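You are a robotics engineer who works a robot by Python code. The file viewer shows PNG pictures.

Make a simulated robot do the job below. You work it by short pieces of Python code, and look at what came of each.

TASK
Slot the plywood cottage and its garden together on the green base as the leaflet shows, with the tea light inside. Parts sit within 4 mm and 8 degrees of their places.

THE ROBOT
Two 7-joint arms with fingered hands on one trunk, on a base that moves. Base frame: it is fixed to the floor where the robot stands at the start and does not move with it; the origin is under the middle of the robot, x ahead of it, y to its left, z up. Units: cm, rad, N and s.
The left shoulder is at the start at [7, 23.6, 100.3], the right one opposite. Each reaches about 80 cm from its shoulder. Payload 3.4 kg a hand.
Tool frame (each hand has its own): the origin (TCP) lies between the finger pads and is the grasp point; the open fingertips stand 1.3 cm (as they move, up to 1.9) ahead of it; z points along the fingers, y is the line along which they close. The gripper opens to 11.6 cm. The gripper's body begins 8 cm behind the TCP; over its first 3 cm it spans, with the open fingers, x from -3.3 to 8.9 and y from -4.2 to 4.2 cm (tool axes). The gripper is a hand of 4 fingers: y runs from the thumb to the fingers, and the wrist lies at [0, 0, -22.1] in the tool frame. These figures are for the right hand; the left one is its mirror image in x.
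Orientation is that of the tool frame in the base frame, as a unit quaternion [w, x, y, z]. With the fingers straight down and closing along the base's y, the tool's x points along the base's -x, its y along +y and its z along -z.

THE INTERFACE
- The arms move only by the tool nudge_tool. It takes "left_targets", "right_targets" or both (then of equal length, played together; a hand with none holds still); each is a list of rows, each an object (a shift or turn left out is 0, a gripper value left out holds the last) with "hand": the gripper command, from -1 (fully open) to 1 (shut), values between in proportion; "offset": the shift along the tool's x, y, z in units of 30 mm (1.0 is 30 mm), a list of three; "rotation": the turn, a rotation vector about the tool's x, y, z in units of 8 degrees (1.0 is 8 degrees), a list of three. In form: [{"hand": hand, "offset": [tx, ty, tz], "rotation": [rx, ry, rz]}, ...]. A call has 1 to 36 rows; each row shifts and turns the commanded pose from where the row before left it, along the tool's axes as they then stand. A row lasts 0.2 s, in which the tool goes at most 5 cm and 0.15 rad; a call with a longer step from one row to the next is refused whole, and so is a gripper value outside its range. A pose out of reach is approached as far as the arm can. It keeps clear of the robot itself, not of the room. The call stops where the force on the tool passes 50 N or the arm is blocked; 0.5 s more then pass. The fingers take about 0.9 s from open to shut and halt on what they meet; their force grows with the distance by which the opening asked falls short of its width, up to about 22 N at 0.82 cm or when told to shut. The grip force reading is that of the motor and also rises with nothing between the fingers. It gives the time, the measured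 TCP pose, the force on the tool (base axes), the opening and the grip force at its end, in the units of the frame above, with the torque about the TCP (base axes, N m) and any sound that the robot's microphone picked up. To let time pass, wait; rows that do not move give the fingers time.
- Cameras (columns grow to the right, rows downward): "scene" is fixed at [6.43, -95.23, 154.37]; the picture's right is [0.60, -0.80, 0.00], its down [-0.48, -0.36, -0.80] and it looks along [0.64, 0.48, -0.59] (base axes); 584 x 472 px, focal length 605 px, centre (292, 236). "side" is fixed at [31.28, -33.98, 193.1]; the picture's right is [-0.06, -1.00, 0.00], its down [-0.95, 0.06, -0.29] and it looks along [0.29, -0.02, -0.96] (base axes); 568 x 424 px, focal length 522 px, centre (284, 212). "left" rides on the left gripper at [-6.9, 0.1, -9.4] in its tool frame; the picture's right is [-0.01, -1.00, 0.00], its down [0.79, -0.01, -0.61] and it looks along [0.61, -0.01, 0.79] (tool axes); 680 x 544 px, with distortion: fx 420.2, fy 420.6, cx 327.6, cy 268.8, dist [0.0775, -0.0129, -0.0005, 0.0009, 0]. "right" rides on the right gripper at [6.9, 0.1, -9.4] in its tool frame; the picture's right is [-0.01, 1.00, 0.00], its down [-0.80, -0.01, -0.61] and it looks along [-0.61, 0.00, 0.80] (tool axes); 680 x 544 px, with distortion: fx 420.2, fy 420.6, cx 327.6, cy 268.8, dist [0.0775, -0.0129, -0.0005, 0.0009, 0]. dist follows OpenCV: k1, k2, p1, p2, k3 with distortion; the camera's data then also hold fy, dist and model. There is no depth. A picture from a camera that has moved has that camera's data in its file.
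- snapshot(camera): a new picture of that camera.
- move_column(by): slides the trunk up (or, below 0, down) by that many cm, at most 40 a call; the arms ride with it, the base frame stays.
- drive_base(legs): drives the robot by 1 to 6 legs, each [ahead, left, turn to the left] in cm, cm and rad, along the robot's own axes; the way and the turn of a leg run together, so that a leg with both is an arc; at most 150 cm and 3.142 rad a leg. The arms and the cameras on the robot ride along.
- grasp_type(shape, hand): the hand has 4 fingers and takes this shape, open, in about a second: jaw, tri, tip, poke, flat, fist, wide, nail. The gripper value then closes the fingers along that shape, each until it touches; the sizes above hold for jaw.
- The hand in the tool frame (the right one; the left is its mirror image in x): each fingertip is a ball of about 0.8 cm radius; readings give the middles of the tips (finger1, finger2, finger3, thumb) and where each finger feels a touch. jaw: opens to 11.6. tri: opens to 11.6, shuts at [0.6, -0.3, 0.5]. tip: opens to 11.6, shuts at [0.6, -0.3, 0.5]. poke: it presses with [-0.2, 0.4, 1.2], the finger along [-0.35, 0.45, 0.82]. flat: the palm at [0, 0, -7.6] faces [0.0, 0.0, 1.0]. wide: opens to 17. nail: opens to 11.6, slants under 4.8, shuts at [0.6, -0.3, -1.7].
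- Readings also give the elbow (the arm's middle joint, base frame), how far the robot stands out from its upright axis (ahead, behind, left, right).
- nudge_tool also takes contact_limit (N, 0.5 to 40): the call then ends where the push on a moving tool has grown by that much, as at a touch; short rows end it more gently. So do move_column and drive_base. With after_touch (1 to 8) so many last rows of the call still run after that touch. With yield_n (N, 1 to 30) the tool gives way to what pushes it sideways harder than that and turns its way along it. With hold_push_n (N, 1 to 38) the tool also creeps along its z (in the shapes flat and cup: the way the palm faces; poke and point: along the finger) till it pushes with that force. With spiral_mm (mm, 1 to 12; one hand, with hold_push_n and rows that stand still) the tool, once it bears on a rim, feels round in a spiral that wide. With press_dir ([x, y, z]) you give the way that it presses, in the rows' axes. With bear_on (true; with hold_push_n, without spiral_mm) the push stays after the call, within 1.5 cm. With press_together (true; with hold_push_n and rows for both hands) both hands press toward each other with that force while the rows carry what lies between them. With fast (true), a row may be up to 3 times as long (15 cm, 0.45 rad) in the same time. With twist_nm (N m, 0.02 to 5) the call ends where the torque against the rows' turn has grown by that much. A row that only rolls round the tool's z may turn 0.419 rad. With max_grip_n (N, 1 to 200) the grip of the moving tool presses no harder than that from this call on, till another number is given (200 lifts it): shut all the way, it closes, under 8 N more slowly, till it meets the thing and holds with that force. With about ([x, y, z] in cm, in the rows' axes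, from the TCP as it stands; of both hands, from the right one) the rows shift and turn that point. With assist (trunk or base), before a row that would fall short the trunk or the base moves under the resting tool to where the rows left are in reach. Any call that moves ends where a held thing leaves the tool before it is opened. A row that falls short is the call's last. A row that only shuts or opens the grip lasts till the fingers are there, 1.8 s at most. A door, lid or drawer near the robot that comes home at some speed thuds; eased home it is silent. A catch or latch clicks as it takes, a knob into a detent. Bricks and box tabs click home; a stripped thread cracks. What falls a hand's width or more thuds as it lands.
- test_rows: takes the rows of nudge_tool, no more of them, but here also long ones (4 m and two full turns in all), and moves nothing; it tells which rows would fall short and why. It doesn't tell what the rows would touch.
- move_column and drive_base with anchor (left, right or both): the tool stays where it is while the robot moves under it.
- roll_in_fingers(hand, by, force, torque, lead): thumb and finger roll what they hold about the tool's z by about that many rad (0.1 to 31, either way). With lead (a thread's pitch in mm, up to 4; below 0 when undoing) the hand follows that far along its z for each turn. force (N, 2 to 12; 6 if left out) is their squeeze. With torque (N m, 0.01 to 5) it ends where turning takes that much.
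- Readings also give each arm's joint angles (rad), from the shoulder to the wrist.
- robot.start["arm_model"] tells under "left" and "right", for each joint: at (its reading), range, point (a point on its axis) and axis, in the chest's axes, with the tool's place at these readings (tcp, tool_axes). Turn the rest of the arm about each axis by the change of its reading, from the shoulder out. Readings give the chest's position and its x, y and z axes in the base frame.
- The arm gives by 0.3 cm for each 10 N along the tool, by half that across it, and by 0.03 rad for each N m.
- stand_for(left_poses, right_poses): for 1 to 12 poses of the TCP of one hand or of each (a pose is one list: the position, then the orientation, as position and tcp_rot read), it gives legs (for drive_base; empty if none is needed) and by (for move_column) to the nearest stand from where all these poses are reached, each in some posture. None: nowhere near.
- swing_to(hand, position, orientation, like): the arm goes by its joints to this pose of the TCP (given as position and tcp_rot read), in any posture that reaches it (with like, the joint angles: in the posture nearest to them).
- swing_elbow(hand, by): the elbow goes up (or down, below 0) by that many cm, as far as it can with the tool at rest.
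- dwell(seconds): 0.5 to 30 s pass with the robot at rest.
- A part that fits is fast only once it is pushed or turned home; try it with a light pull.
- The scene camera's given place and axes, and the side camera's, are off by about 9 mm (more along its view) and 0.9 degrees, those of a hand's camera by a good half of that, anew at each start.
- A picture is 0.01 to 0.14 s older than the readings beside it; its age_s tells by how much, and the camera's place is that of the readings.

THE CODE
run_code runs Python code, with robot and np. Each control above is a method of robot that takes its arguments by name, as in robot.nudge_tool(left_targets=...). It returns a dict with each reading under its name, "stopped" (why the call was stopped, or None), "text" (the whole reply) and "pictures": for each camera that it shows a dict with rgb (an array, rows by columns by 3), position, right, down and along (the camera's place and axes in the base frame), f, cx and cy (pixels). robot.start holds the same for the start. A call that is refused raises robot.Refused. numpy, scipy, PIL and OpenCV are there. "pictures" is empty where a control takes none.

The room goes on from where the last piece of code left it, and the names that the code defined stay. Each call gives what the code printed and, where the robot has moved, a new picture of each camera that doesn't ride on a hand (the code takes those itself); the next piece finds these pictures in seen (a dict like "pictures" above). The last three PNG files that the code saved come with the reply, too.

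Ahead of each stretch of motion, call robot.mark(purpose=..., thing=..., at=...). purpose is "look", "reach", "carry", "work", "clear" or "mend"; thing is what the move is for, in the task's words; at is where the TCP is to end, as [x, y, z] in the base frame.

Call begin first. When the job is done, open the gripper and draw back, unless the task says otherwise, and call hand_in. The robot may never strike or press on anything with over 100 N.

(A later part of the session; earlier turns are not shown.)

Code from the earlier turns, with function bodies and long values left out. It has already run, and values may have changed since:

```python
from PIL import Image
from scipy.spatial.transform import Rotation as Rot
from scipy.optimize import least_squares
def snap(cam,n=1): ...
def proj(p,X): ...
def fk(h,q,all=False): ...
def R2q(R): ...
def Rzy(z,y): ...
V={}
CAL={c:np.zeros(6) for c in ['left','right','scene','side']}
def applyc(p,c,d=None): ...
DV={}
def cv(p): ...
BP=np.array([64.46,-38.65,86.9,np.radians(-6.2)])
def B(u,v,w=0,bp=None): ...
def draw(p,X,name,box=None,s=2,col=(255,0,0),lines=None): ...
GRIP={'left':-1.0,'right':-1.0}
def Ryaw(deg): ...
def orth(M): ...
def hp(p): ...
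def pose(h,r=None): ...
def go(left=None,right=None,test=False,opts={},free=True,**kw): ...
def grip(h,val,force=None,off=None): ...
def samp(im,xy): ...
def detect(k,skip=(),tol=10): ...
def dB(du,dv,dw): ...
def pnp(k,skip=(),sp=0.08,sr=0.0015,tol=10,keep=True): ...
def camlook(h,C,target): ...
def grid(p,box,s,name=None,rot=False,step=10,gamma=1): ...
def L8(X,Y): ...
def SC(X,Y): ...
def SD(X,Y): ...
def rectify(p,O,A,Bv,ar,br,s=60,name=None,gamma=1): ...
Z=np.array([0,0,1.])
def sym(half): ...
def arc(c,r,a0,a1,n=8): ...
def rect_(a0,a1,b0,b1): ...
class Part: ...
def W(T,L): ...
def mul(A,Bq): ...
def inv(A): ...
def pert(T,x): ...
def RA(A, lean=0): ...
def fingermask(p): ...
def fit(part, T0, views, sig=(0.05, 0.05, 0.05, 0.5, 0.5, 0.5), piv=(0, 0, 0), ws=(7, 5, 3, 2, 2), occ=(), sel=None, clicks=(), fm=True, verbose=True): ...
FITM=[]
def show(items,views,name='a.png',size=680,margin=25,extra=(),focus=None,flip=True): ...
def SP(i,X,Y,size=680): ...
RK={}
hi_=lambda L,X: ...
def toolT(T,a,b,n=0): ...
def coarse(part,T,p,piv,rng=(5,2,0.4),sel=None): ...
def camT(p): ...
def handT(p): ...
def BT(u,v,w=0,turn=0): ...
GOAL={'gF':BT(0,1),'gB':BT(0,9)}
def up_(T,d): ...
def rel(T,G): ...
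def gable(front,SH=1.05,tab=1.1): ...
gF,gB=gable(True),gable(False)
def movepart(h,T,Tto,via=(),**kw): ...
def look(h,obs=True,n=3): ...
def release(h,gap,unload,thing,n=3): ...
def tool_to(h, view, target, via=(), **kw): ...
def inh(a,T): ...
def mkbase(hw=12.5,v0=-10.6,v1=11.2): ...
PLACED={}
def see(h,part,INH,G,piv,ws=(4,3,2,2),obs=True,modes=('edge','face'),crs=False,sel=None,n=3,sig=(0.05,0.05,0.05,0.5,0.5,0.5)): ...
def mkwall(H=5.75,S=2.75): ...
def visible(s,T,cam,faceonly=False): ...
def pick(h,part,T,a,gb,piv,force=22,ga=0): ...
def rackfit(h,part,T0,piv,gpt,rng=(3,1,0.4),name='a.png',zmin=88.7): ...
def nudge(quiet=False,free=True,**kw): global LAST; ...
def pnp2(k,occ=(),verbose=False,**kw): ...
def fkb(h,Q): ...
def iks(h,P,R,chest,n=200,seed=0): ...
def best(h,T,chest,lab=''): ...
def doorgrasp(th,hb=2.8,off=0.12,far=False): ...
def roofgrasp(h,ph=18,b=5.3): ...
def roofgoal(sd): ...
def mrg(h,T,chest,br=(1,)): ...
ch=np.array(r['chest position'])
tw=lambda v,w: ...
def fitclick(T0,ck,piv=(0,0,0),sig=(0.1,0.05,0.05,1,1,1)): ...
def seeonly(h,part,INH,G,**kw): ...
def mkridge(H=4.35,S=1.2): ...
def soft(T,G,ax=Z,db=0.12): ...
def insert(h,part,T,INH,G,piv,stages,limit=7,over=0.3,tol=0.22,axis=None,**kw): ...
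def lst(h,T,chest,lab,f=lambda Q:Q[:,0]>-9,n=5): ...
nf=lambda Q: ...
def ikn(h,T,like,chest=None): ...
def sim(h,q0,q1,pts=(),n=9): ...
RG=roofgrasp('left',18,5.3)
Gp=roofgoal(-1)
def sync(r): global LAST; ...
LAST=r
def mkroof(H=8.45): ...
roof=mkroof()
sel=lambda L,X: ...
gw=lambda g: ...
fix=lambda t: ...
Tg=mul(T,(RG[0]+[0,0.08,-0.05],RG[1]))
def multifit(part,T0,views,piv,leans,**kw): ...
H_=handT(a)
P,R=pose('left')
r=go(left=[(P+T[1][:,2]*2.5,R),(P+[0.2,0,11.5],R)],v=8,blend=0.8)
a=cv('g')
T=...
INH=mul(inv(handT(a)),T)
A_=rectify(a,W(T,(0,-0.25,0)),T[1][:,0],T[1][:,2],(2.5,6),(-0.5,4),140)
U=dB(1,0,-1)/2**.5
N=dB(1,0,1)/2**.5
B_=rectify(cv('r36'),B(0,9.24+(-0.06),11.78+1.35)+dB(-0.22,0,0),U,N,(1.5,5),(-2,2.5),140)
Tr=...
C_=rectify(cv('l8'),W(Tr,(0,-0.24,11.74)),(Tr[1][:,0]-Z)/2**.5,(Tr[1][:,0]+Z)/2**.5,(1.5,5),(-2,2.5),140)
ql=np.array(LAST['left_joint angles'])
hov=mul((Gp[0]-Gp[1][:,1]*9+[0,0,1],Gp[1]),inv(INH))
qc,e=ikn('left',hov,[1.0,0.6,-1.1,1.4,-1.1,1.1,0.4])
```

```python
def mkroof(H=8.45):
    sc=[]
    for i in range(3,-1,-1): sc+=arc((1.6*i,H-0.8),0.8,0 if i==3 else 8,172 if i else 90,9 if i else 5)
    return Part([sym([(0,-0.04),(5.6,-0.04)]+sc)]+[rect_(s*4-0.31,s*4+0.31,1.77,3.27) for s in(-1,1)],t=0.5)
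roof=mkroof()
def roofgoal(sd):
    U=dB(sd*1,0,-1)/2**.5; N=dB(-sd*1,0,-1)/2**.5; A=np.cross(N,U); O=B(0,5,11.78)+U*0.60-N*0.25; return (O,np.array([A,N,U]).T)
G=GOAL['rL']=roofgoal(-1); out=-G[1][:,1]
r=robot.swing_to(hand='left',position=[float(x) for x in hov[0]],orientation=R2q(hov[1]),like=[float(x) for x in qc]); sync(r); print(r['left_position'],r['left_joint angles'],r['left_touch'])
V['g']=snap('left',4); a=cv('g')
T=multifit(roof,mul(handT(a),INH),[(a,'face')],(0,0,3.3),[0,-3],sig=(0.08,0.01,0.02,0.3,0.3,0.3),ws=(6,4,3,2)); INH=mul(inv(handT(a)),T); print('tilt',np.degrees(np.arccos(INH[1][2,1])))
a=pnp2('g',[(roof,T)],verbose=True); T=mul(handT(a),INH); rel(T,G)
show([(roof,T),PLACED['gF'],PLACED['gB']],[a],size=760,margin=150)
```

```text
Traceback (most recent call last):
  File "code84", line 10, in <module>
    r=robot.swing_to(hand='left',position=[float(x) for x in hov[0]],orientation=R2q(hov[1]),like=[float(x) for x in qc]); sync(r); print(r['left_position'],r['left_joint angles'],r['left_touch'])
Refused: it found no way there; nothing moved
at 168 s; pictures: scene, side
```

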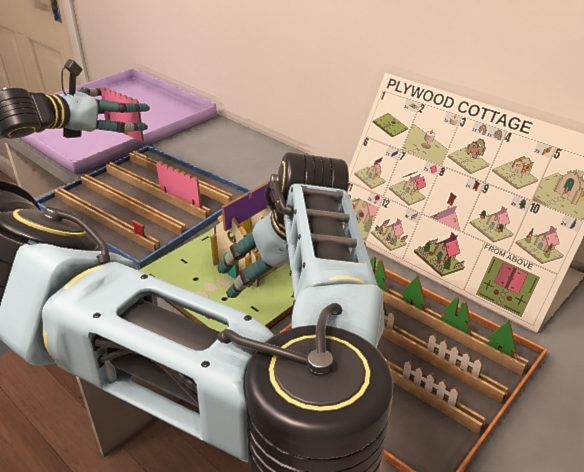

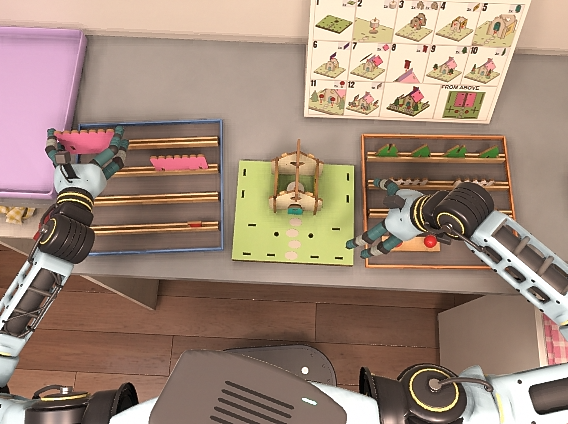

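```python
done=False
for dn,dz in[(12,2),(15,3),(18,5)]:
    hov=mul((G[0]+out*dn+[0,0,dz],G[1]),inv(INH)); qc,e=ikn('left',hov,[1.0,0.7,-1.0,1.5,-1.0,1.1,0.5]); print(hov[0],qc)
    try:
        r=robot.swing_to(hand='left',position=[float(x) for x in hov[0]],orientation=R2q(hov[1]),like=[float(x) for x in qc]); done=True; break
    except robot.Refused as e: print('refused',e)
if done:
    sync(r); print(r['left_position'],r['left_joint angles'],r['left_touch'])
```

```text
[ 69.83 -26.36 106.32] [ 1.13  0.65 -1.03  1.46 -1.06  1.22  0.49]
refused it found no way there; nothing moved
[ 70.06 -24.25 109.44] [ 1.18  0.69 -0.99  1.45 -1.02  1.29  0.51]
refused it found no way there; nothing moved
[ 70.29 -22.15 113.56] [ 1.25  0.71 -0.96  1.42 -0.98  1.37  0.55]
refused it found no way there; nothing moved
at 168 s; pictures: scene, side
```

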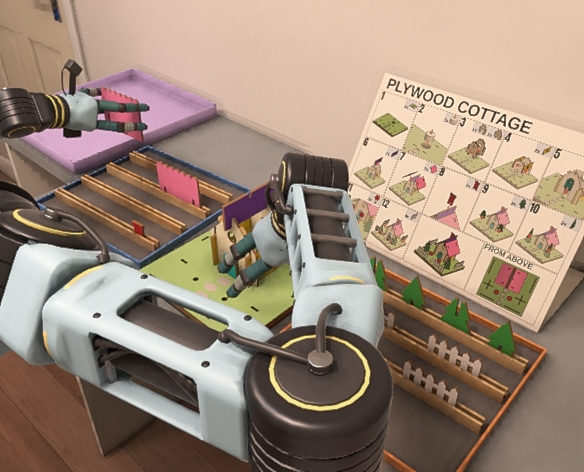

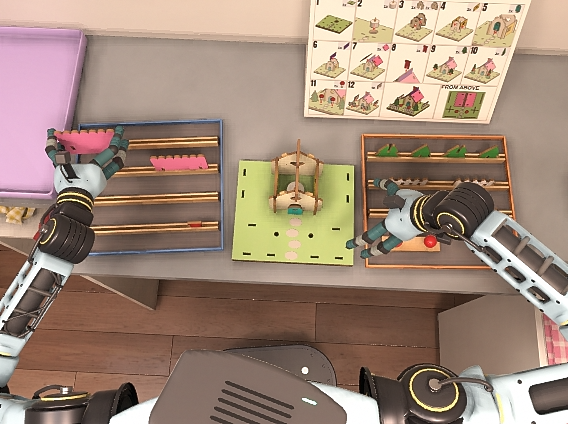

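```python
def jpath(h,q0,q1,end,start=None,wmax=0.135,vmax=4.0,via=None):
    chest=np.array(LAST['chest position']); Rc=Rot.from_euler('z',-0.003).as_matrix(); S=pose(h) if start is None else start
    ss=np.linspace(0,1,400); F=[]
    for s in ss:
        q=q0+(q1-q0)*s if via is None else (1-s)**2*q0+2*s*(1-s)*via+s*s*q1
        T,R=fk(h,q); F.append((Rc@T+chest,Rc@orth(R)))
    d0=(S[0]-F[0][0],Rot.from_matrix(S[1]@F[0][1].T).as_rotvec()); d1=(end[0]-F[-1][0],Rot.from_matrix(end[1]@F[-1][1].T).as_rotvec())
    F=[(p+d0[0]*(1-s)+d1[0]*s,Rot.from_rotvec(d0[1]*(1-s)+d1[1]*s).as_matrix()@R) for (p,R),s in zip(F,ss)]
    c=np.r_[0,np.cumsum([max(np.linalg.norm(b[0]-a[0])/vmax,Rot.from_matrix(a[1].T@b[1]).magnitude()/wmax) for a,b in zip(F[:-1],F[1:])])]
    n=int(np.ceil(c[-1]+2)); sp=np.minimum(np.minimum(np.arange(1,n+1),np.arange(n,0,-1)),3.); idx=np.searchsorted(c,np.cumsum(sp)/sp.sum()*c[-1]).clip(0,399)
    rows=[]; P,R=S
    for i in idx:
        p,r_=F[i]; rows.append({'offset':[float(x) for x in R.T@(p-P)/3],'rotation':[float(x) for x in np.degrees(Rot.from_matrix(R.T@r_).as_rotvec())/8]}); P,R=p,r_
    return rows,ss[idx]
hov=mul((G[0]+out*9+[0,0,1],G[1]),inv(INH)); qc,e=ikn('left',hov,[1.0,0.6,-1.1,1.4,-1.1,1.1,0.4])
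rows,ss=jpath('left',ql,qc,hov); print(len(rows),np.round(ss,2)); print(robot.test_rows(left_targets=rows[:36])['text'])
```

```text
31 [0.02 0.04 0.08 0.12 0.15 0.19 0.23 0.26 0.3  0.33 0.36 0.4  0.43 0.47 0.5  0.53 0.57 0.6  0.63 0.66 0.7  0.73 0.76 0.8  0.83 0.86 0.9  0.93 0.97 0.99 1.  ]
every row is in reach
left fingertips at the last pose, as now bent (base frame): [[63.3, -27.1, 101.2], [63.2, -29.1, 104.5], [75.4, -30.5, 104.5], [75.7, -28.6, 101.2]]
at 168 s; pictures: scene, side
```

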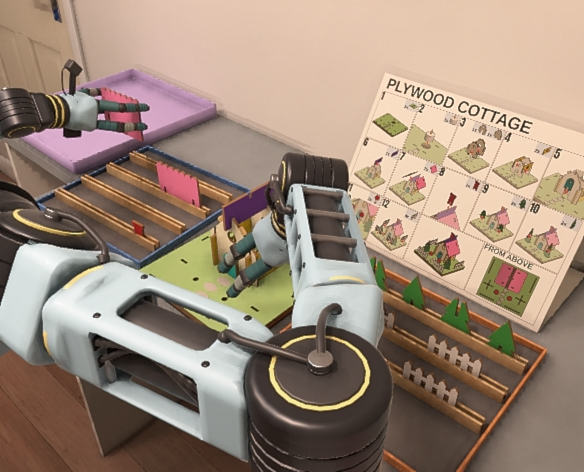

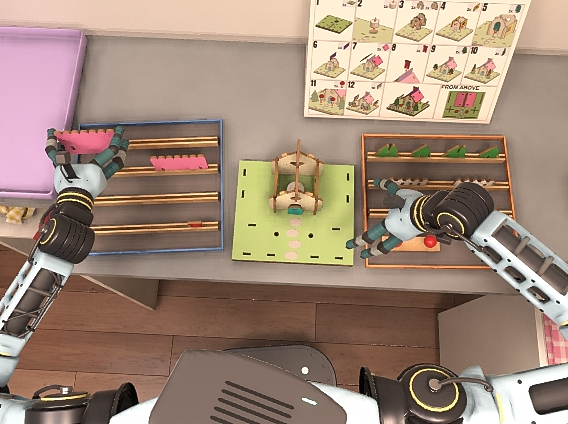

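```python
r=nudge(left_targets=rows); print(r['stopped'],r['left_touch'])
V['g']=snap('left',4); a=cv('g')
T=multifit(roof,mul(handT(a),INH),[(a,'face')],(0,0,3.3),[0,-3],sig=(0.08,0.01,0.02,0.3,0.3,0.3),ws=(6,4,3,2)); INH=mul(inv(handT(a)),T); print('tilt',np.degrees(np.arccos(INH[1][2,1])))
a=pnp2('g',[(roof,T)],verbose=True); T=mul(handT(a),INH); rel(T,G)
show([(roof,T),PLACED['gF'],PLACED['gB']],[a],size=760,margin=150)
```

```text
t=174.6 left P=[69.49, -28.62, 103.08] F=[0.5, 0.1, -0.1] gap=10.67 gf=20.2 err=[-0.1  -0.14 -0.03] J=[ 1.   0.5 -0.9  1.4 -1.2  1.3  0.5]
None [[-1.83, 5.8, -0.48], [1.83, 5.65, 0.35], [1.8, -5.51, 0.42], [-1.94, -5.4, -0.43]]
multifit inliers 185 from lean 0
tilt 13.593606251111526
g edges 40/50 d(mrad,mm) [ 0.23  0.46  0.82  0.35 -0.12 -0.2 ]
part vs goal: a,n,b [-0.06 -9.63 -0.86] deg (lean,roll,yaw) [-1.33  0.08  0.05]
at 175 s; pictures: scene, side, a.png
```

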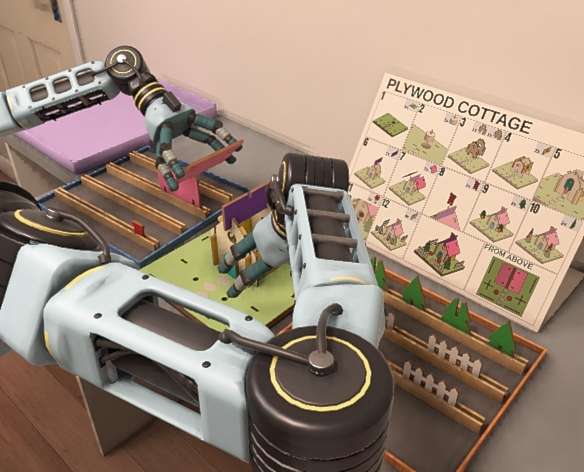

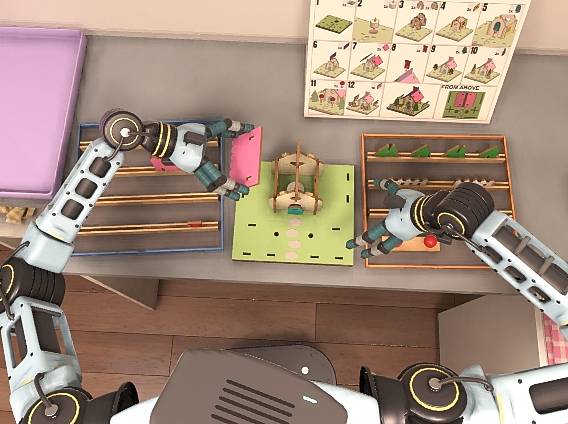

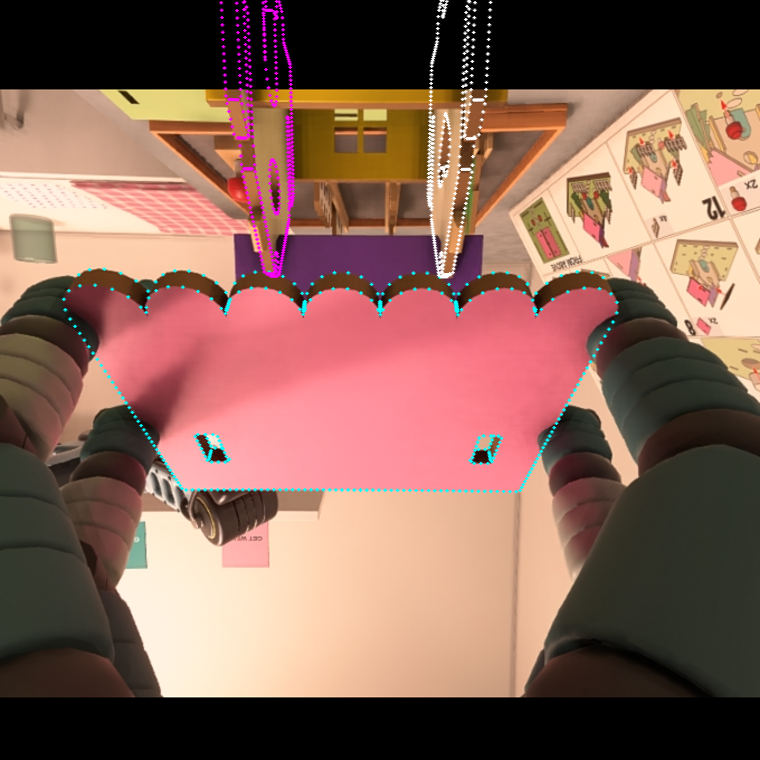

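```python
off=lambda G,d:(G[0]-G[1][:,1]*d,G[1])
r=movepart('left',T,off(G,2.0),v=7)
def pnp3(k,parts,occ=(),sp=0.08,sr=0.0015,ws=(6,4,2.5,2),base=True,sel=None):
    # camera pose from placed parts' edges, starting from the base-edge fit
    p0=V[k]; cal=CAL[p0['cam']]; d=np.zeros(6)
    for w in ws:
        p=applyc(p0,cal,d); M=[]
        for n,mode in parts:
            pt,Tp=PLACED[n]
            try: fit(pt,Tp,[(p,mode)],sig=[1e-6]*6,ws=(w,),occ=list(occ)+[v for kk,v in PLACED.items() if kk!=n],sel=lambda L,X:X[:,2]>BP[2]+0.15,verbose=False)
            except Exception as e: continue
            m=FITM[0]
            if m and len(m[1]): M.append((W(Tp,m[1]),m[2],m[3],m[4]))
        X,q,n_,wt=[np.concatenate(x) for x in zip(*M)]; nd=len(X)
        def f(d): return np.r_[((proj(applyc(p0,cal,d),X)-q)*n_).sum(1)*wt/1.0,d[:3]/sr,d[3:]/sp]
        def loss(z):
            r=np.zeros((3,len(z))); c=(w/2.5)**2; k_=np.arange(len(z))<nd; t=1+z/c
            r[0]=np.where(k_,c*np.log(t),z); r[1]=np.where(k_,1/t,1); r[2]=np.where(k_,-1/(c*t*t),0); return r
        s_=least_squares(f,d,loss=loss,x_scale=[1e-3]*3+[0.05]*3); d=s_.x
    DV[k]=d; print(k,'house edges %d/%d'%((np.abs(s_.fun[:nd])<1).sum(),nd),'d(mrad,mm)',d*[1000,1000,1000,10,10,10]); return cv(k)
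def tabs(sd):
    G=roofgoal(sd); L=[]
    for s in(-4,4):
        for n,e in((0.25,0),(-0.4,0),(-0.7,0.13)): L.append(W(G,[(s-.25+e,n,1.82+e),(s+.25-e,n,1.82+e),(s+.25-e,n,3.22-e),(s-.25+e,n,3.22-e),(s-.25+e,n,1.82+e)]))
    return L
def seeroof(h,INH,G,wn):
    V['g']=snap(h,4); DV.pop('g',None); a=cv('g')
    T=fit(roof,mul(handT(a),INH),[(a,'face')],piv=(0,0,3.3),sig=(0.05,0.01,0.02,0.3,0.3,0.3),ws=(5,3,2)); INH=mul(inv(handT(a)),T)
    a=pnp3('g',[(wn,'face'),('rg','face'),('gF','edge'),('gB','edge')],[(roof,T)]); T=mul(handT(a),INH); D=rel(T,G); print('  hole centre offset',W(D,(0,0,2.52))-[0,0,2.52]); return T,INH,a
T,INH,a=seeroof('left',INH,G,'wL')
V['ob']=snap('right',3); b=pnp2('ob')
show([(roof,T),PLACED['wL'],PLACED['gF']],[a,b],size=700,margin=60,extra=tabs(-1))
```

```text
t=176.7 left P=[69.09, -33.42, 97.12] F=[-0.7, 1.4, -0.4] gap=10.66 gf=19.7 err=[-0.02 -0.2  -0.07] J=[ 0.9  0.4 -1.   1.4 -1.3  1.1  0.5]
fit d deg [-0.16 -0.06 -0.11] cm [-0.01  0.01  0.  ] sd [0.04 0.05 0.04] [0.   0.   0.01]  [176/219 in<0.7px]
g house edges 268/332 d(mrad,mm) [-0.09 -1.13  0.02 -0.79  0.89 -1.17]
part vs goal: a,n,b [-0.08 -1.92  0.11] deg (lean,roll,yaw) [-0.16 -0.24 -0.08]
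  hole centre offset [-0.09 -1.91  0.11]
at 177 s; pictures: scene, side, a.png
```

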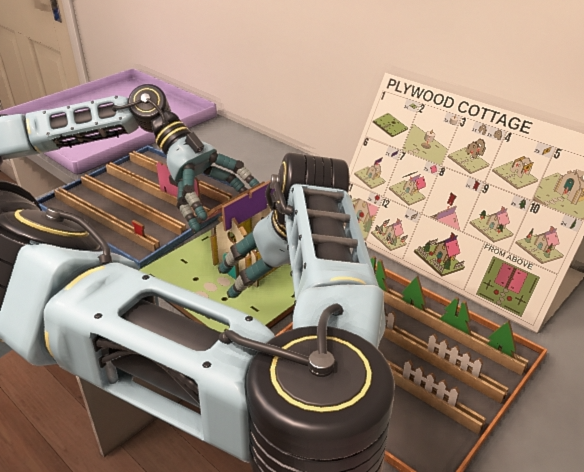

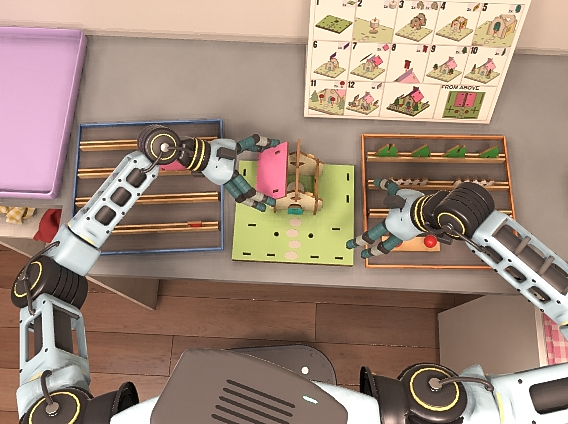

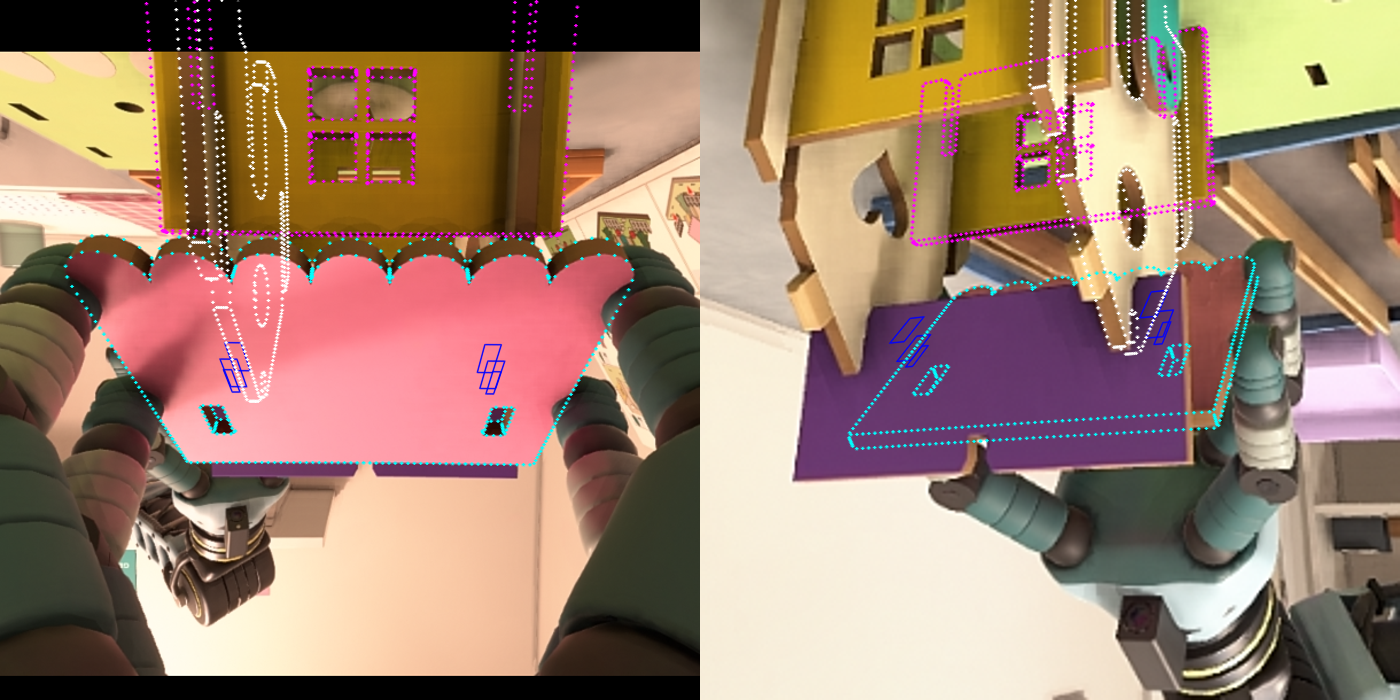

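```python
G2=soft(T,G,-G[1][:,1],db=0.06)
r=movepart('left',T,off(G2,1.1),v=1.5,acc=1,opts=dict(contact_limit=3))
T,INH,a=seeroof('left',INH,G,'wL'); D=mul(inv(G),T)
if not r['stopped'] and max(abs(D[0][0]),abs(D[0][2]))<0.25:
    G2=soft(T,G,-G[1][:,1],db=0.08)
    r=movepart('left',T,off(G2,-0.15),via=[off(G2,1.0)],v=1.2,acc=1,blend=0.05,opts=dict(contact_limit=3.5))
    T,INH,a=seeroof('left',INH,G,'wL')
V['ob']=snap('right',3); b=pnp2('ob')
show([(roof,T)],[a,b],size=640,margin=50,extra=tabs(-1))
```

```text
t=177.8 left P=[69.18, -33.78, 96.8] F=[0.0, 0.1, -1.3] gap=10.66 gf=20.0 err=[0.16 0.05 0.03] J=[ 0.9  0.4 -1.   1.4 -1.3  1.1  0.5]
fit d deg [ 0.   -0.   -0.01] cm [0. 0. 0.] sd [0.04 0.05 0.04] [0.   0.   0.01]  [176/219 in<0.7px]
g house edges 127/177 d(mrad,mm) [-3.01 -0.57  1.48  0.78  0.04  0.49]
part vs goal: a,n,b [ 0.39 -1.3   0.03] deg (lean,roll,yaw) [-0.23  0.13 -0.55]
  hole centre offset [ 0.39 -1.29  0.03]
at 178 s; pictures: scene, side, a.png
```

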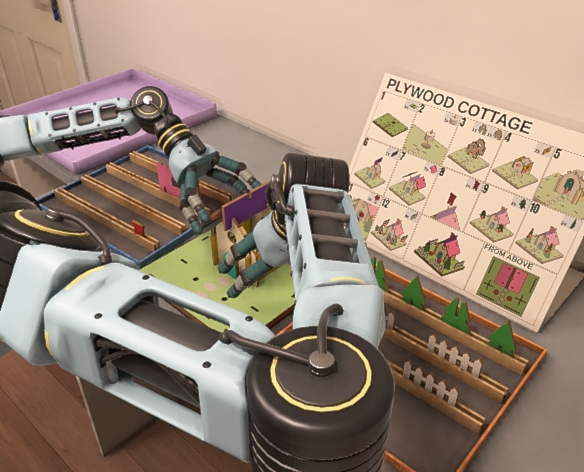

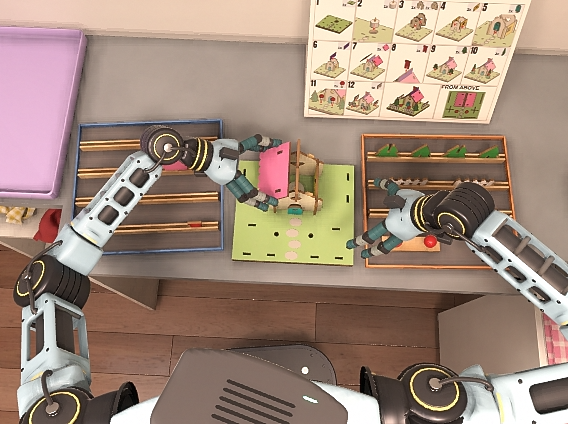

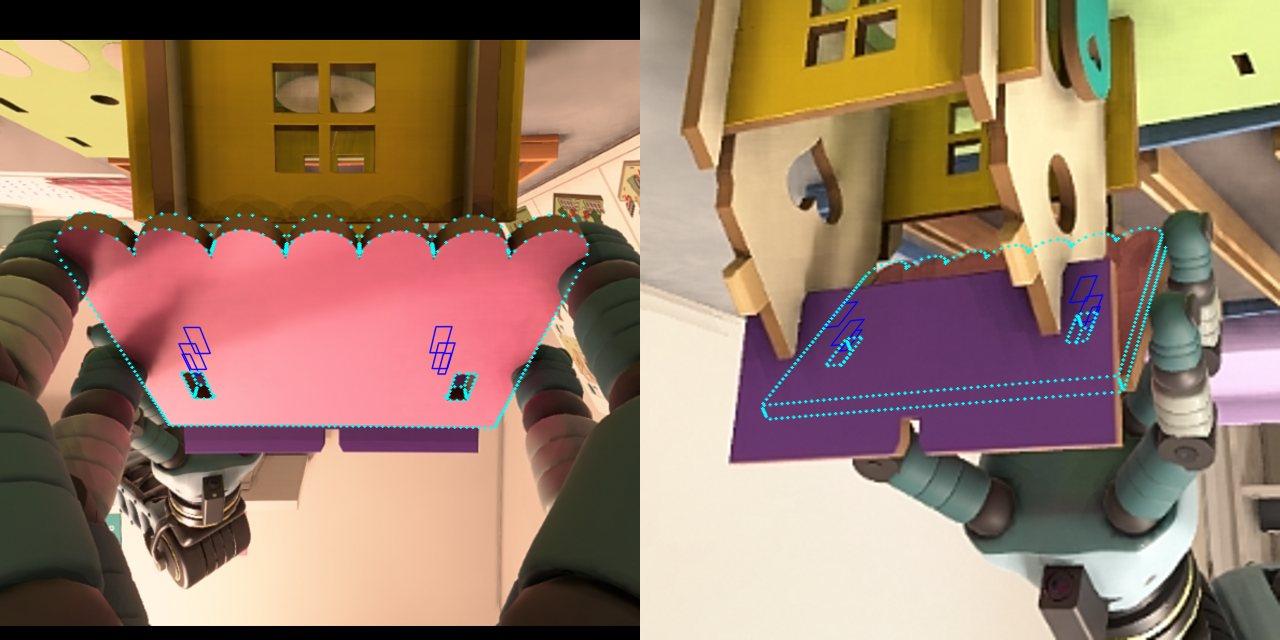

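```python
def pnp3(k,parts,occ=(),sp=0.1,sr=0.0015,ws=(9,6,4,2.5,2),starts=((0,0,0),(0.2,0,0),(-0.2,0,0))):
    p0=V[k]; cal=CAL[p0['cam']]; best=None
    for st in starts:
      d=np.r_[0,0,0,st].astype(float)
      for w in ws:
        p=applyc(p0,cal,d); M=[]
        for n,mode in parts:
            if w>5 and mode=='edge': continue
            pt,Tp=PLACED[n]
            try: fit(pt,Tp,[(p,mode)],sig=[1e-6]*6,ws=(w,),occ=list(occ)+[v for kk,v in PLACED.items() if kk!=n],sel=lambda L,X:X[:,2]>BP[2]+0.15,verbose=False)
            except Exception as e: continue
            m=FITM[0]
            if m and len(m[1]): M.append((W(Tp,m[1]),m[2],m[3],m[4]))
        X,q,n_,wt=[np.concatenate(x) for x in zip(*M)]; nd=len(X)
        def f(d): return np.r_[((proj(applyc(p0,cal,d),X)-q)*n_).sum(1)*wt/1.0,d[:3]/sr,d[3:]/sp]
        def loss(z):
            r=np.zeros((3,len(z))); c=(w/2.5)**2; k_=np.arange(len(z))<nd; t=1+z/c
            r[0]=np.where(k_,c*np.log(t),z); r[1]=np.where(k_,1/t,1); r[2]=np.where(k_,-1/(c*t*t),0); return r
        s_=least_squares(f,d,loss=loss,x_scale=[1e-3]*3+[0.05]*3); d=s_.x
      ni=(np.abs(s_.fun[:nd])<1).sum()
      if best is None or ni>best[0]: best=(ni,nd,d)
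    DV[k]=best[2]; print(k,'house edges %d/%d'%best[:2],'d(mrad,mm)',best[2]*[1000,1000,1000,10,10,10]); return cv(k)
T,INH,a=seeroof('left',INH,G,'wL')
show([(roof,T),PLACED['wL'],PLACED['rg']],[a,b],size=640,margin=70,extra=tabs(-1))
```

```text
fit d deg [-0.01  0.   -0.  ] cm [-0.  0. -0.] sd [0.04 0.05 0.04] [0.   0.   0.01]  [176/220 in<0.7px]
g house edges 231/283 d(mrad,mm) [ 0.06 -0.39  0.47 -2.1   1.2   0.98]
part vs goal: a,n,b [ 0.07 -1.35  0.08] deg (lean,roll,yaw) [-0.06  0.15 -0.49]
  hole centre offset [ 0.08 -1.35  0.08]
at 178 s; pictures: a.png
```

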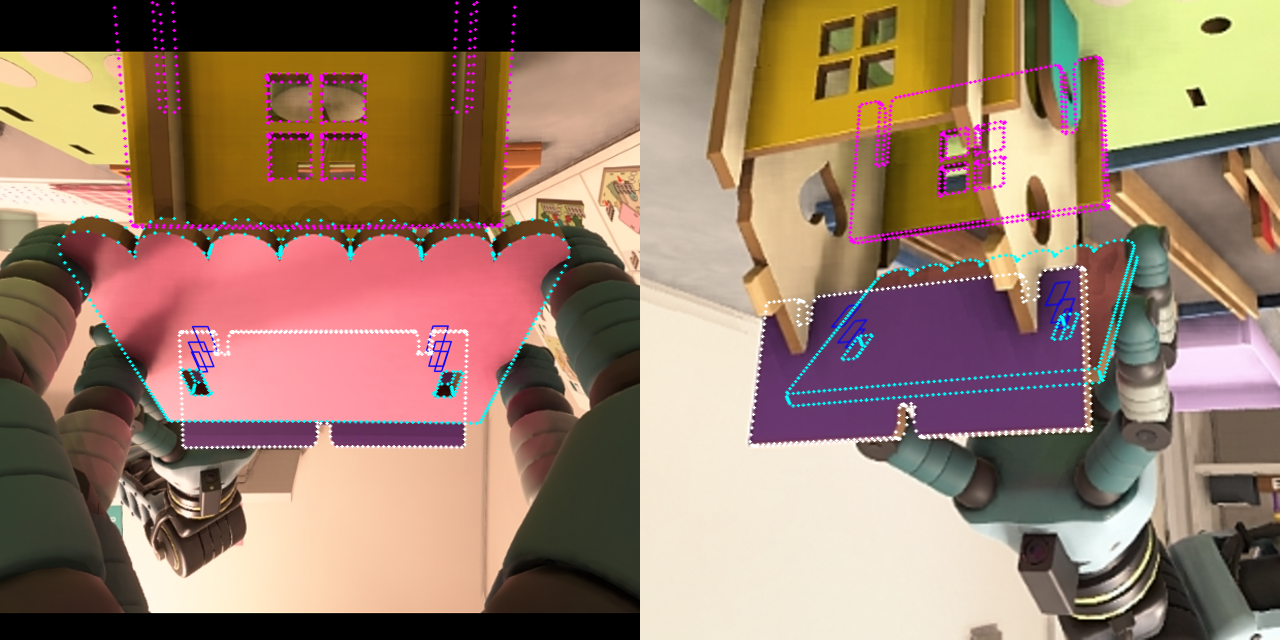

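```python
G2=soft(T,G,-G[1][:,1],db=0.05)
r=movepart('left',T,off(G2,-0.25),via=[off(G2,1.15)],v=1.2,acc=1,blend=0.05,opts=dict(contact_limit=3.5)); print(r['left_touch'])
T,INH,a=seeroof('left',INH,G,'wL')
V['ob']=snap('right',3); b=pnp2('ob')
show([(roof,T)],[a,b],size=640,margin=50)
```

```text
t=180.1 left P=[69.1, -34.88, 95.93] F=[0.2, 1.0, 1.5] gap=10.66 gf=20.0 err=[0.09 0.17 0.3 ] J=[ 0.9  0.4 -1.   1.3 -1.3  1.1  0.4]
STOPPED stopped in row 7 (left hand): the force on the tool changed by as much as was asked; the commanded pose now lies on the row's line, as far along as the tool got
[[-1.97, 5.77, -0.3], [1.85, 5.72, 0.38], [1.75, -5.52, 0.41], [-1.87, -5.39, -0.51]]
fit d deg [-0.19 -0.   -0.1 ] cm [-0.   -0.01 -0.  ] sd [0.04 0.05 0.05] [0.   0.   0.01]  [169/222 in<0.7px]
g house edges 250/286 d(mrad,mm) [-1.37 -2.35 -0.63 -0.74  0.73 -0.4 ]
part vs goal: a,n,b [-0.02 -0.04  0.01] deg (lean,roll,yaw) [-0.3   0.05  0.06]
  hole centre offset [-0.02 -0.02  0.01]
at 180 s; pictures: scene, side, a.png
```

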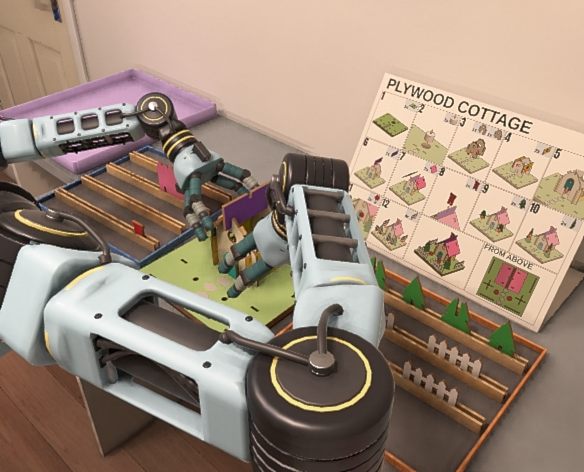

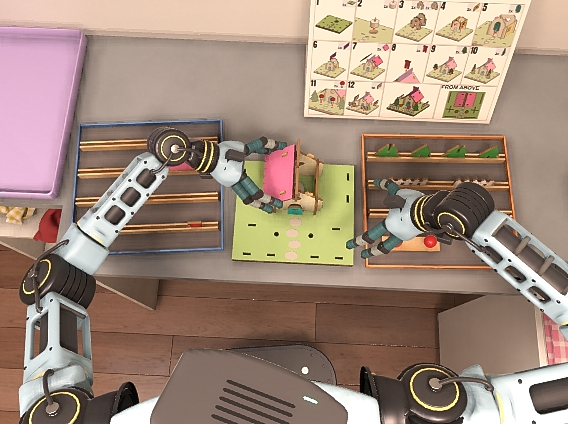

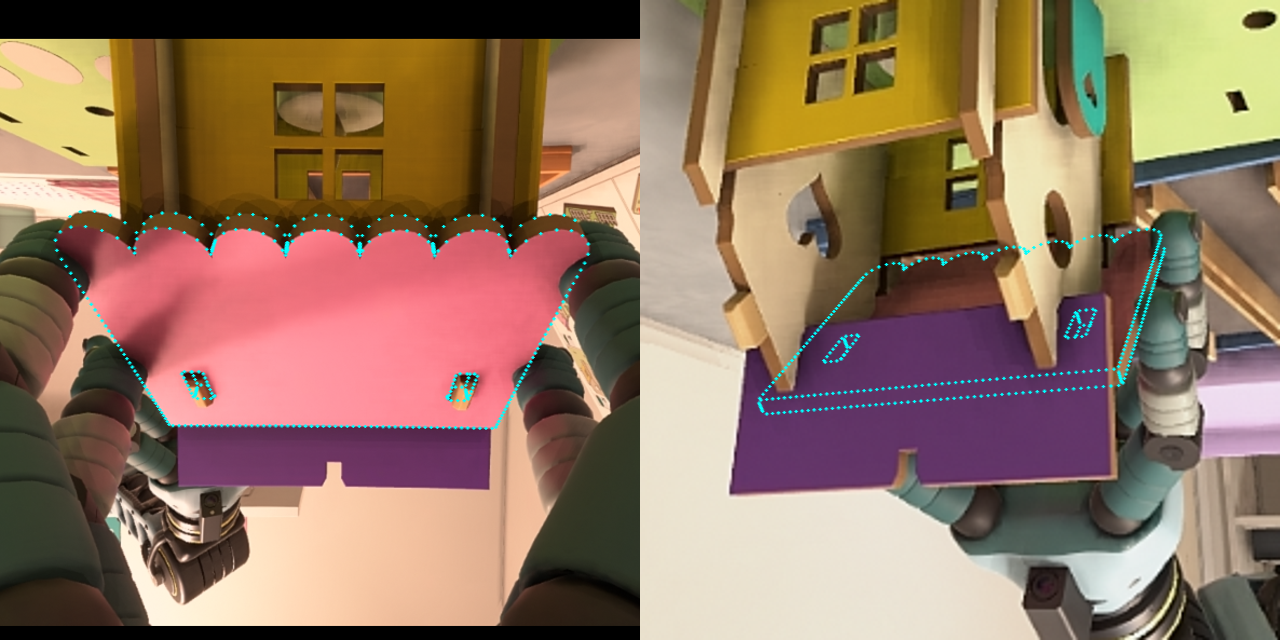

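```python
PLACED['rL']=(roof,G)
P,R=pose('left'); robot.mark(purpose="clear",thing="left roof panel",at=[66,6,108])
r=nudge(quiet=True,left_targets=[{'hand':gw(13.6)},{'offset':[0,0,0]}])
Lw=[(P+out*6,R),(P+out*11+[0,4,3],R),(np.array([64,8,108.]),Ryaw(179))]
go(left=Lw,test=True)
r=go(left=Lw,v=18,blend=2)
V['ob']=snap('right',3); b=pnp2('ob'); show([(roof,G)],[b],size=500,margin=40)
RGr=roofgrasp('right',18,5.3); RK['r2']=(W(RK['r2'],(0,0,0.05)),RK['r2'][1]); Tg=mul(RK['r2'],RGr)
for dz in(-6,-10,-14,-18):
    out_=[]
    for Tq in(Tg,up_(Tg,9),(Tg[0]-Tg[1][:,2]*4+[0,0,6],Tg[1])):
        Q,mg,el=iks('right',Tq[0],Tq[1],ch+[0,0,dz],n=300); k=nf(Q); out_.append((round(mg[k].max(),2),np.round(Q[k][mg[k].argmax()],1).tolist()) if k.any() else None)
    print(dz,out_)
```

```text
14 every row is in reach
left fingertips at the last pose, as now bent (base frame): [[56.3, 10.2, 108.0], [56.2, 6.4, 108.0], [71.4, 6.1, 108.1], [71.5, 9.9, 108.1]]
t=185.2 left P=[63.77, 8.08, 107.85] F=[0.1, 0.6, 0.5] gap=13.42 gf=0.0 err=[-0.23  0.06 -0.06] J=[ 1.3  1.2 -1.   1.7 -1.6  2.   0.5]
-6 [(np.float64(0.09), [1.5, -0.3, -2.0, 1.3, -2.8, 1.4, 0.4]), (np.float64(0.17), [1.7, -0.2, -1.9, 1.4, -2.7, 1.5, 0.3]), (np.float64(0.16), [1.6, -0.2, -1.9, 1.5, -2.7, 1.6, 0.4])]
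-10 [(np.float64(0.13), [1.6, -0.3, -2.0, 1.3, -2.7, 1.5, 0.4]), (np.float64(0.19), [1.7, -0.2, -1.8, 1.4, -2.6, 1.5, 0.2]), (np.float64(0.19), [1.7, -0.2, -1.8, 1.5, -2.7, 1.6, 0.3])]
-14 [(np.float64(0.15), [1.6, -0.2, -1.9, 1.4, -2.7, 1.5, 0.3]), (np.float64(0.22), [1.7, -0.2, -1.7, 1.4, -2.6, 1.6, 0.1]), (np.float64(0.21), [1.7, -0.2, -1.7, 1.5, -2.6, 1.7, 0.2])]
-18 [(np.float64(0.19), [1.7, -0.2, -1.8, 1.4, -2.6, 1.5, 0.2]), (np.float64(0.22), [1.8, -0.2, -1.6, 1.4, -2.6, 1.6, 0.0]), (np.float64(0.22), [1.8, -0.2, -1.6, 1.5, -2.6, 1.7, 0.1])]
at 185 s; pictures: scene, side, a.png
```

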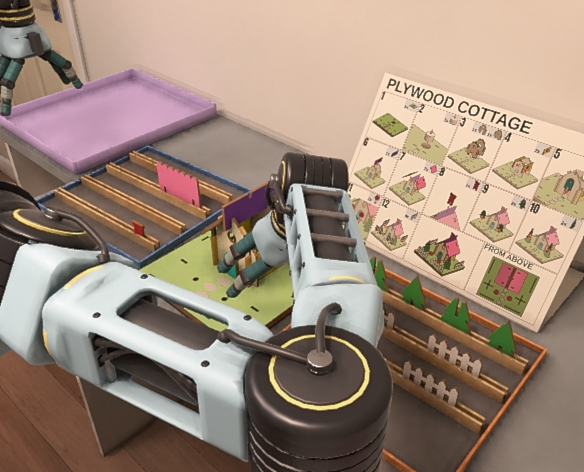

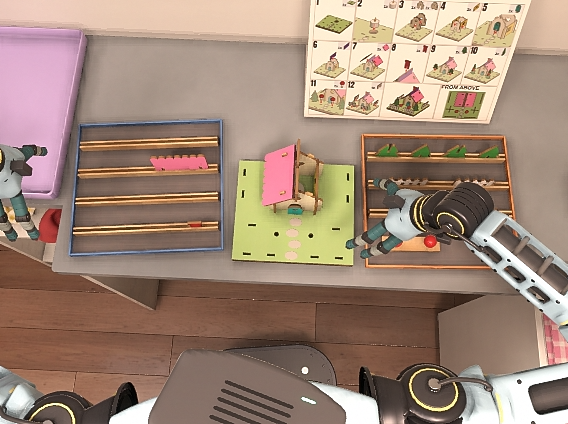

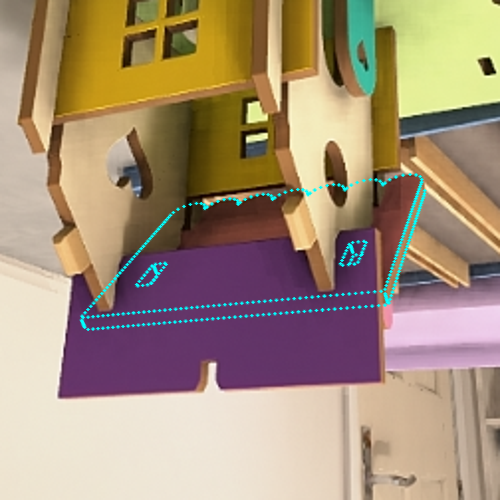

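```python
pre=(Tg[0]-Tg[1][:,2]*4+[0,0,6],Tg[1]); preH=up_(pre,10); q0=np.array(LAST['right_joint angles'])
q1,e=ikn('right',preH,[1.7,-0.2,-1.8,1.5,-2.65,1.6,0.3]); print(q1,e)
qv,e=ikn('right',(np.array([60,-42,118.]),Rzy([0.35,0.45,-0.8],[-0.7,-0.7,0])),(q0+q1)/2); print(qv,e)
hpR=[(x,y,0.5) for x in(-2,2) for y in(-8,8)]+[(9,0,-9)]
def simv(h,q0,q1,via,pts,n=9):
    chest=np.array(LAST['chest position'])
    for s in np.linspace(0,1,n):
        q=(1-s)**2*q0+2*s*(1-s)*via+s*s*q1; T,R,ps=fk(h,q,True); X=[T+chest+R@np.array(p) for p in pts]
        print('  %.2f TCP'%s,np.round(T+chest),'z',np.round(R[:,2],1),'wrist',np.round(ps[5]+chest),'lowest',np.round(min(X,key=lambda x:x[2])))
simv('right',q0,q1,qv,hpR)
rows,ss=jpath('right',q0,q1,preH,via=qv); print(len(rows)); print(robot.test_rows(right_targets=rows[:36])['text'])
```

```text
[ 1.71 -0.21 -1.81  1.53 -2.65  1.63  0.3 ] 1.1277380125197905e-05
[ 1.52  1.1  -0.95  2.21 -1.38  1.44  0.4 ] 0.0003578265375805166
  0.00 TCP [ 58. -52. 100.] z [ 0.2  0.4 -0.9] wrist [ 52. -62. 120.] lowest [ 50. -50.  99.]
  0.12 TCP [ 60. -50. 104.] z [ 0.3  0.5 -0.9] wrist [ 54. -60. 123.] lowest [ 52. -49. 101.]
  0.25 TCP [ 62. -47. 106.] z [ 0.3  0.4 -0.8] wrist [ 55. -57. 125.] lowest [ 54. -48. 103.]
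  0.38 TCP [ 64. -43. 108.] z [ 0.3  0.4 -0.9] wrist [ 57. -52. 127.] lowest [ 58. -47. 103.]
  0.50 TCP [ 66. -39. 108.] z [ 0.3  0.3 -0.9] wrist [ 59. -47. 128.] lowest [ 61. -44. 104.]
  0.62 TCP [ 68. -34. 108.] z [ 0.4  0.2 -0.9] wrist [ 59. -39. 127.] lowest [ 63. -38. 104.]
  0.75 TCP [ 71. -29. 107.] z [ 0.6  0.1 -0.8] wrist [ 58. -31. 126.] lowest [ 66. -35. 103.]
  0.88 TCP [ 72. -23. 107.] z [ 0.8 -0.  -0.7] wrist [ 55. -22. 122.] lowest [ 69. -30. 104.]
  1.00 TCP [ 71. -15. 109.] z [ 1.  -0.  -0.3] wrist [ 50. -15. 116.] lowest [ 71.  -7. 107.]
22
every row is in reach
right fingertips at the last pose, as now bent (base frame): [[72.1, -21.8, 110.7], [71.0, -21.7, 107.1], [71.2, -8.5, 107.1], [72.2, -8.5, 110.6]]
at 185 s; pictures: scene, side
```

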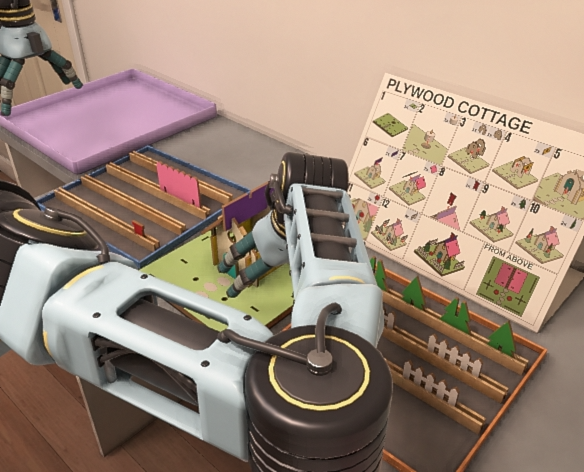

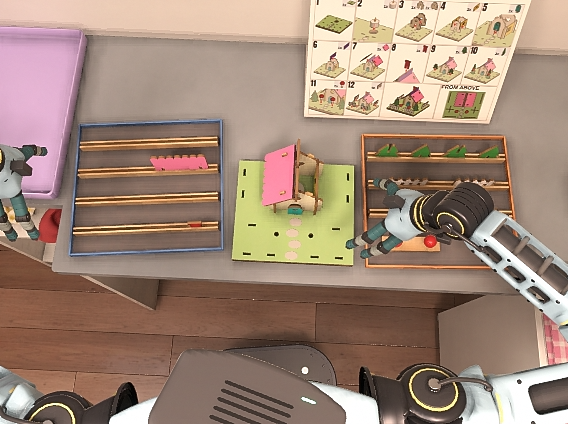

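```python
qv,e=ikn('right',(np.array([61,-42,128.]),Rzy([0.45,0.45,-0.75],[-0.7,-0.7,0])),qv); print(qv,e)
simv('right',q0,q1,qv,hpR,7)
rows,ss=jpath('right',q0,q1,preH,via=qv); t_=robot.test_rows(right_targets=rows[:36])['text']; print(len(rows),t_[:60]); assert t_.startswith('every')
robot.mark(purpose="reach",thing="right roof panel",at=list(Tg[0]))
r=nudge(right_targets=rows); assert not r['stopped']
r=robot.grasp_type(shape='wide',hand='right'); LAST=r; GRIP['right']=-1.0
r=robot.move_column(by=-10); sync(r); print(r['right_position'],r['right_joint angles'],r['right_elbow'],r['left_position'])
V['g']=snap('right',4); DV.pop('g',None); a=cv('g'); sel=lambda L,X:X[:,2]>88.9
T=fit(roof,RK['r2'],[(a,'face')],piv=(0,0,5),sig=(0.02,0.003,0.005,0.3,0.2,0.2),ws=(10,6,3,2),sel=sel); print(W(T,(0,0,5.3)))
show([(roof,T)],[a],size=600,margin=80)
```

```text
[ 1.74  0.96 -0.89  2.03 -1.35  1.59  0.39] 0.00017567380322804023
  0.00 TCP [ 58. -52. 100.] z [ 0.2  0.4 -0.9] wrist [ 52. -62. 120.] lowest [ 50. -50.  99.]
  0.17 TCP [ 62. -49. 107.] z [ 0.3  0.5 -0.8] wrist [ 55. -59. 126.] lowest [ 55. -49. 104.]
  0.33 TCP [ 65. -44. 112.] z [ 0.3  0.4 -0.8] wrist [ 58. -54. 130.] lowest [ 59. -47. 107.]
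  0.50 TCP [ 68. -39. 113.] z [ 0.4  0.3 -0.9] wrist [ 59. -46. 132.] lowest [ 64. -44. 109.]
  0.67 TCP [ 71. -32. 113.] z [ 0.5  0.1 -0.8] wrist [ 59. -36. 131.] lowest [ 66. -37. 108.]
  0.83 TCP [ 72. -25. 110.] z [ 0.7 -0.  -0.7] wrist [ 56. -24. 126.] lowest [ 69. -31. 107.]
  1.00 TCP [ 71. -15. 109.] z [ 1.  -0.  -0.3] wrist [ 50. -15. 116.] lowest [ 71.  -7. 107.]
22 every row is in reach
right fingertips at the last pose, as 
t=190.5 right P=[71.19, -15.02, 108.95] F=[0.1, 0.4, 0.1] gap=11.51 gf=0.1 err=[ 0.02  0.08 -0.1 ] J=[ 1.8 -0.2 -1.9  1.5 -2.6  1.6  0.3]
t=193.3 None
[71.15, -15.11, 99.09] [1.775, -0.222, -1.85, 1.539, -2.581, 1.614, 0.346] [50.91, -44.0, 114.88] [63.75, 8.16, 97.98]
fit d deg [-0.07  0.05  0.01] cm [-0.04 -0.16 -0.04] sd [0.16 0.09 0.08] [0.   0.01 0.02]  [136/136 in<0.7px]
[ 74.66 -15.08  91.81]
at 193 s; pictures: scene, side, a.png
```

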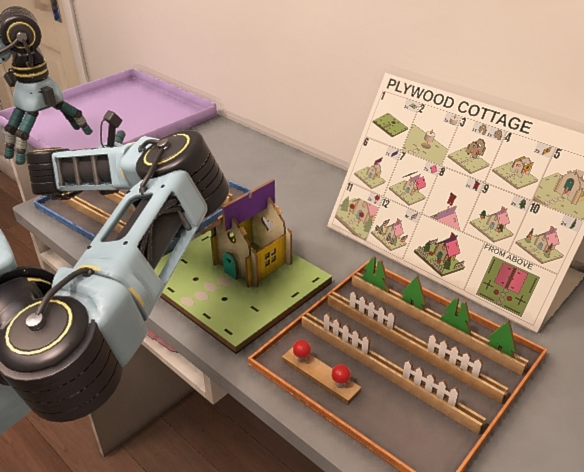

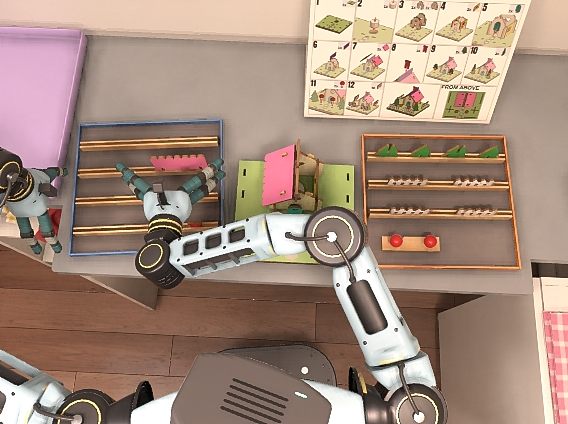

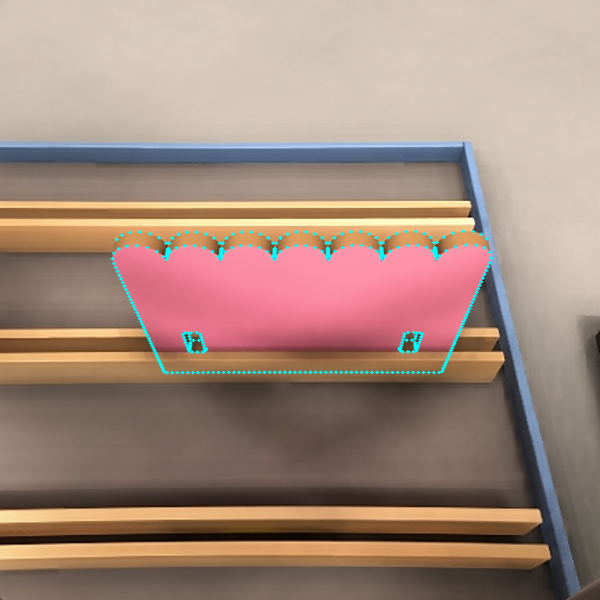

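```python
RK['r2']=T; Tg=mul(T,RGr)
C=pose('right'); p1=mul(mul((Tg[0]-Tg[1][:,2]*3.2+[0,0,1.3],Tg[1]),inv(handT(a))),C)
go(right=[(p1[0],p1[1],gw(12.9))],test=True)
r=go(right=[(p1[0],p1[1],gw(12.9))],v=6); print(r['right_elbow'])
V['g']=snap('right',4); a=cv('g')
T=fit(roof,T,[(a,'face')],piv=(0,0,5),sig=(0.02,0.003,0.005,0.3,0.2,0.2),ws=(10,6,3,2),sel=sel); print(W(T,(0,0,5.3)))
V['ob']=snap('left',3); b=cv('ob'); H_=handT(a)
lines=[(W(H_,[(x,0,z) for z in np.linspace(-24,0,13)]),(0,255,255)) for x in(0,-3.3,-5)]
im=draw(b,W(H_,[(0,0,z) for z in(0,-5,-10,-15,-20)]),None,(130,280,560,544),2.5,lines=lines); Image.fromarray(im).rotate(180).save('a.png')
```

```text
4 every row is in reach
right fingertips at the last pose, as now bent (base frame): [[71.2, -24.2, 96.3], [70.0, -24.2, 92.6], [70.4, -5.8, 92.6], [71.3, -5.5, 96.2]]
t=195.2 right P=[71.84, -15.14, 93.92] F=[0.5, -0.6, 0.4] gap=12.89 gf=0.1 err=[-0.01 -0.   -0.1 ] J=[ 1.7 -0.2 -2.   1.5 -2.6  1.6  0.4]
[50.97, -43.35, 112.13]
fit d deg [-0.13 -0.01 -0.09] cm [-0.09  0.15  0.1 ] sd [0.11 0.05 0.06] [0.   0.   0.01]  [136/140 in<0.7px]
[ 74.81 -14.98  91.9 ]
at 195 s; pictures: scene, side, a.png
```

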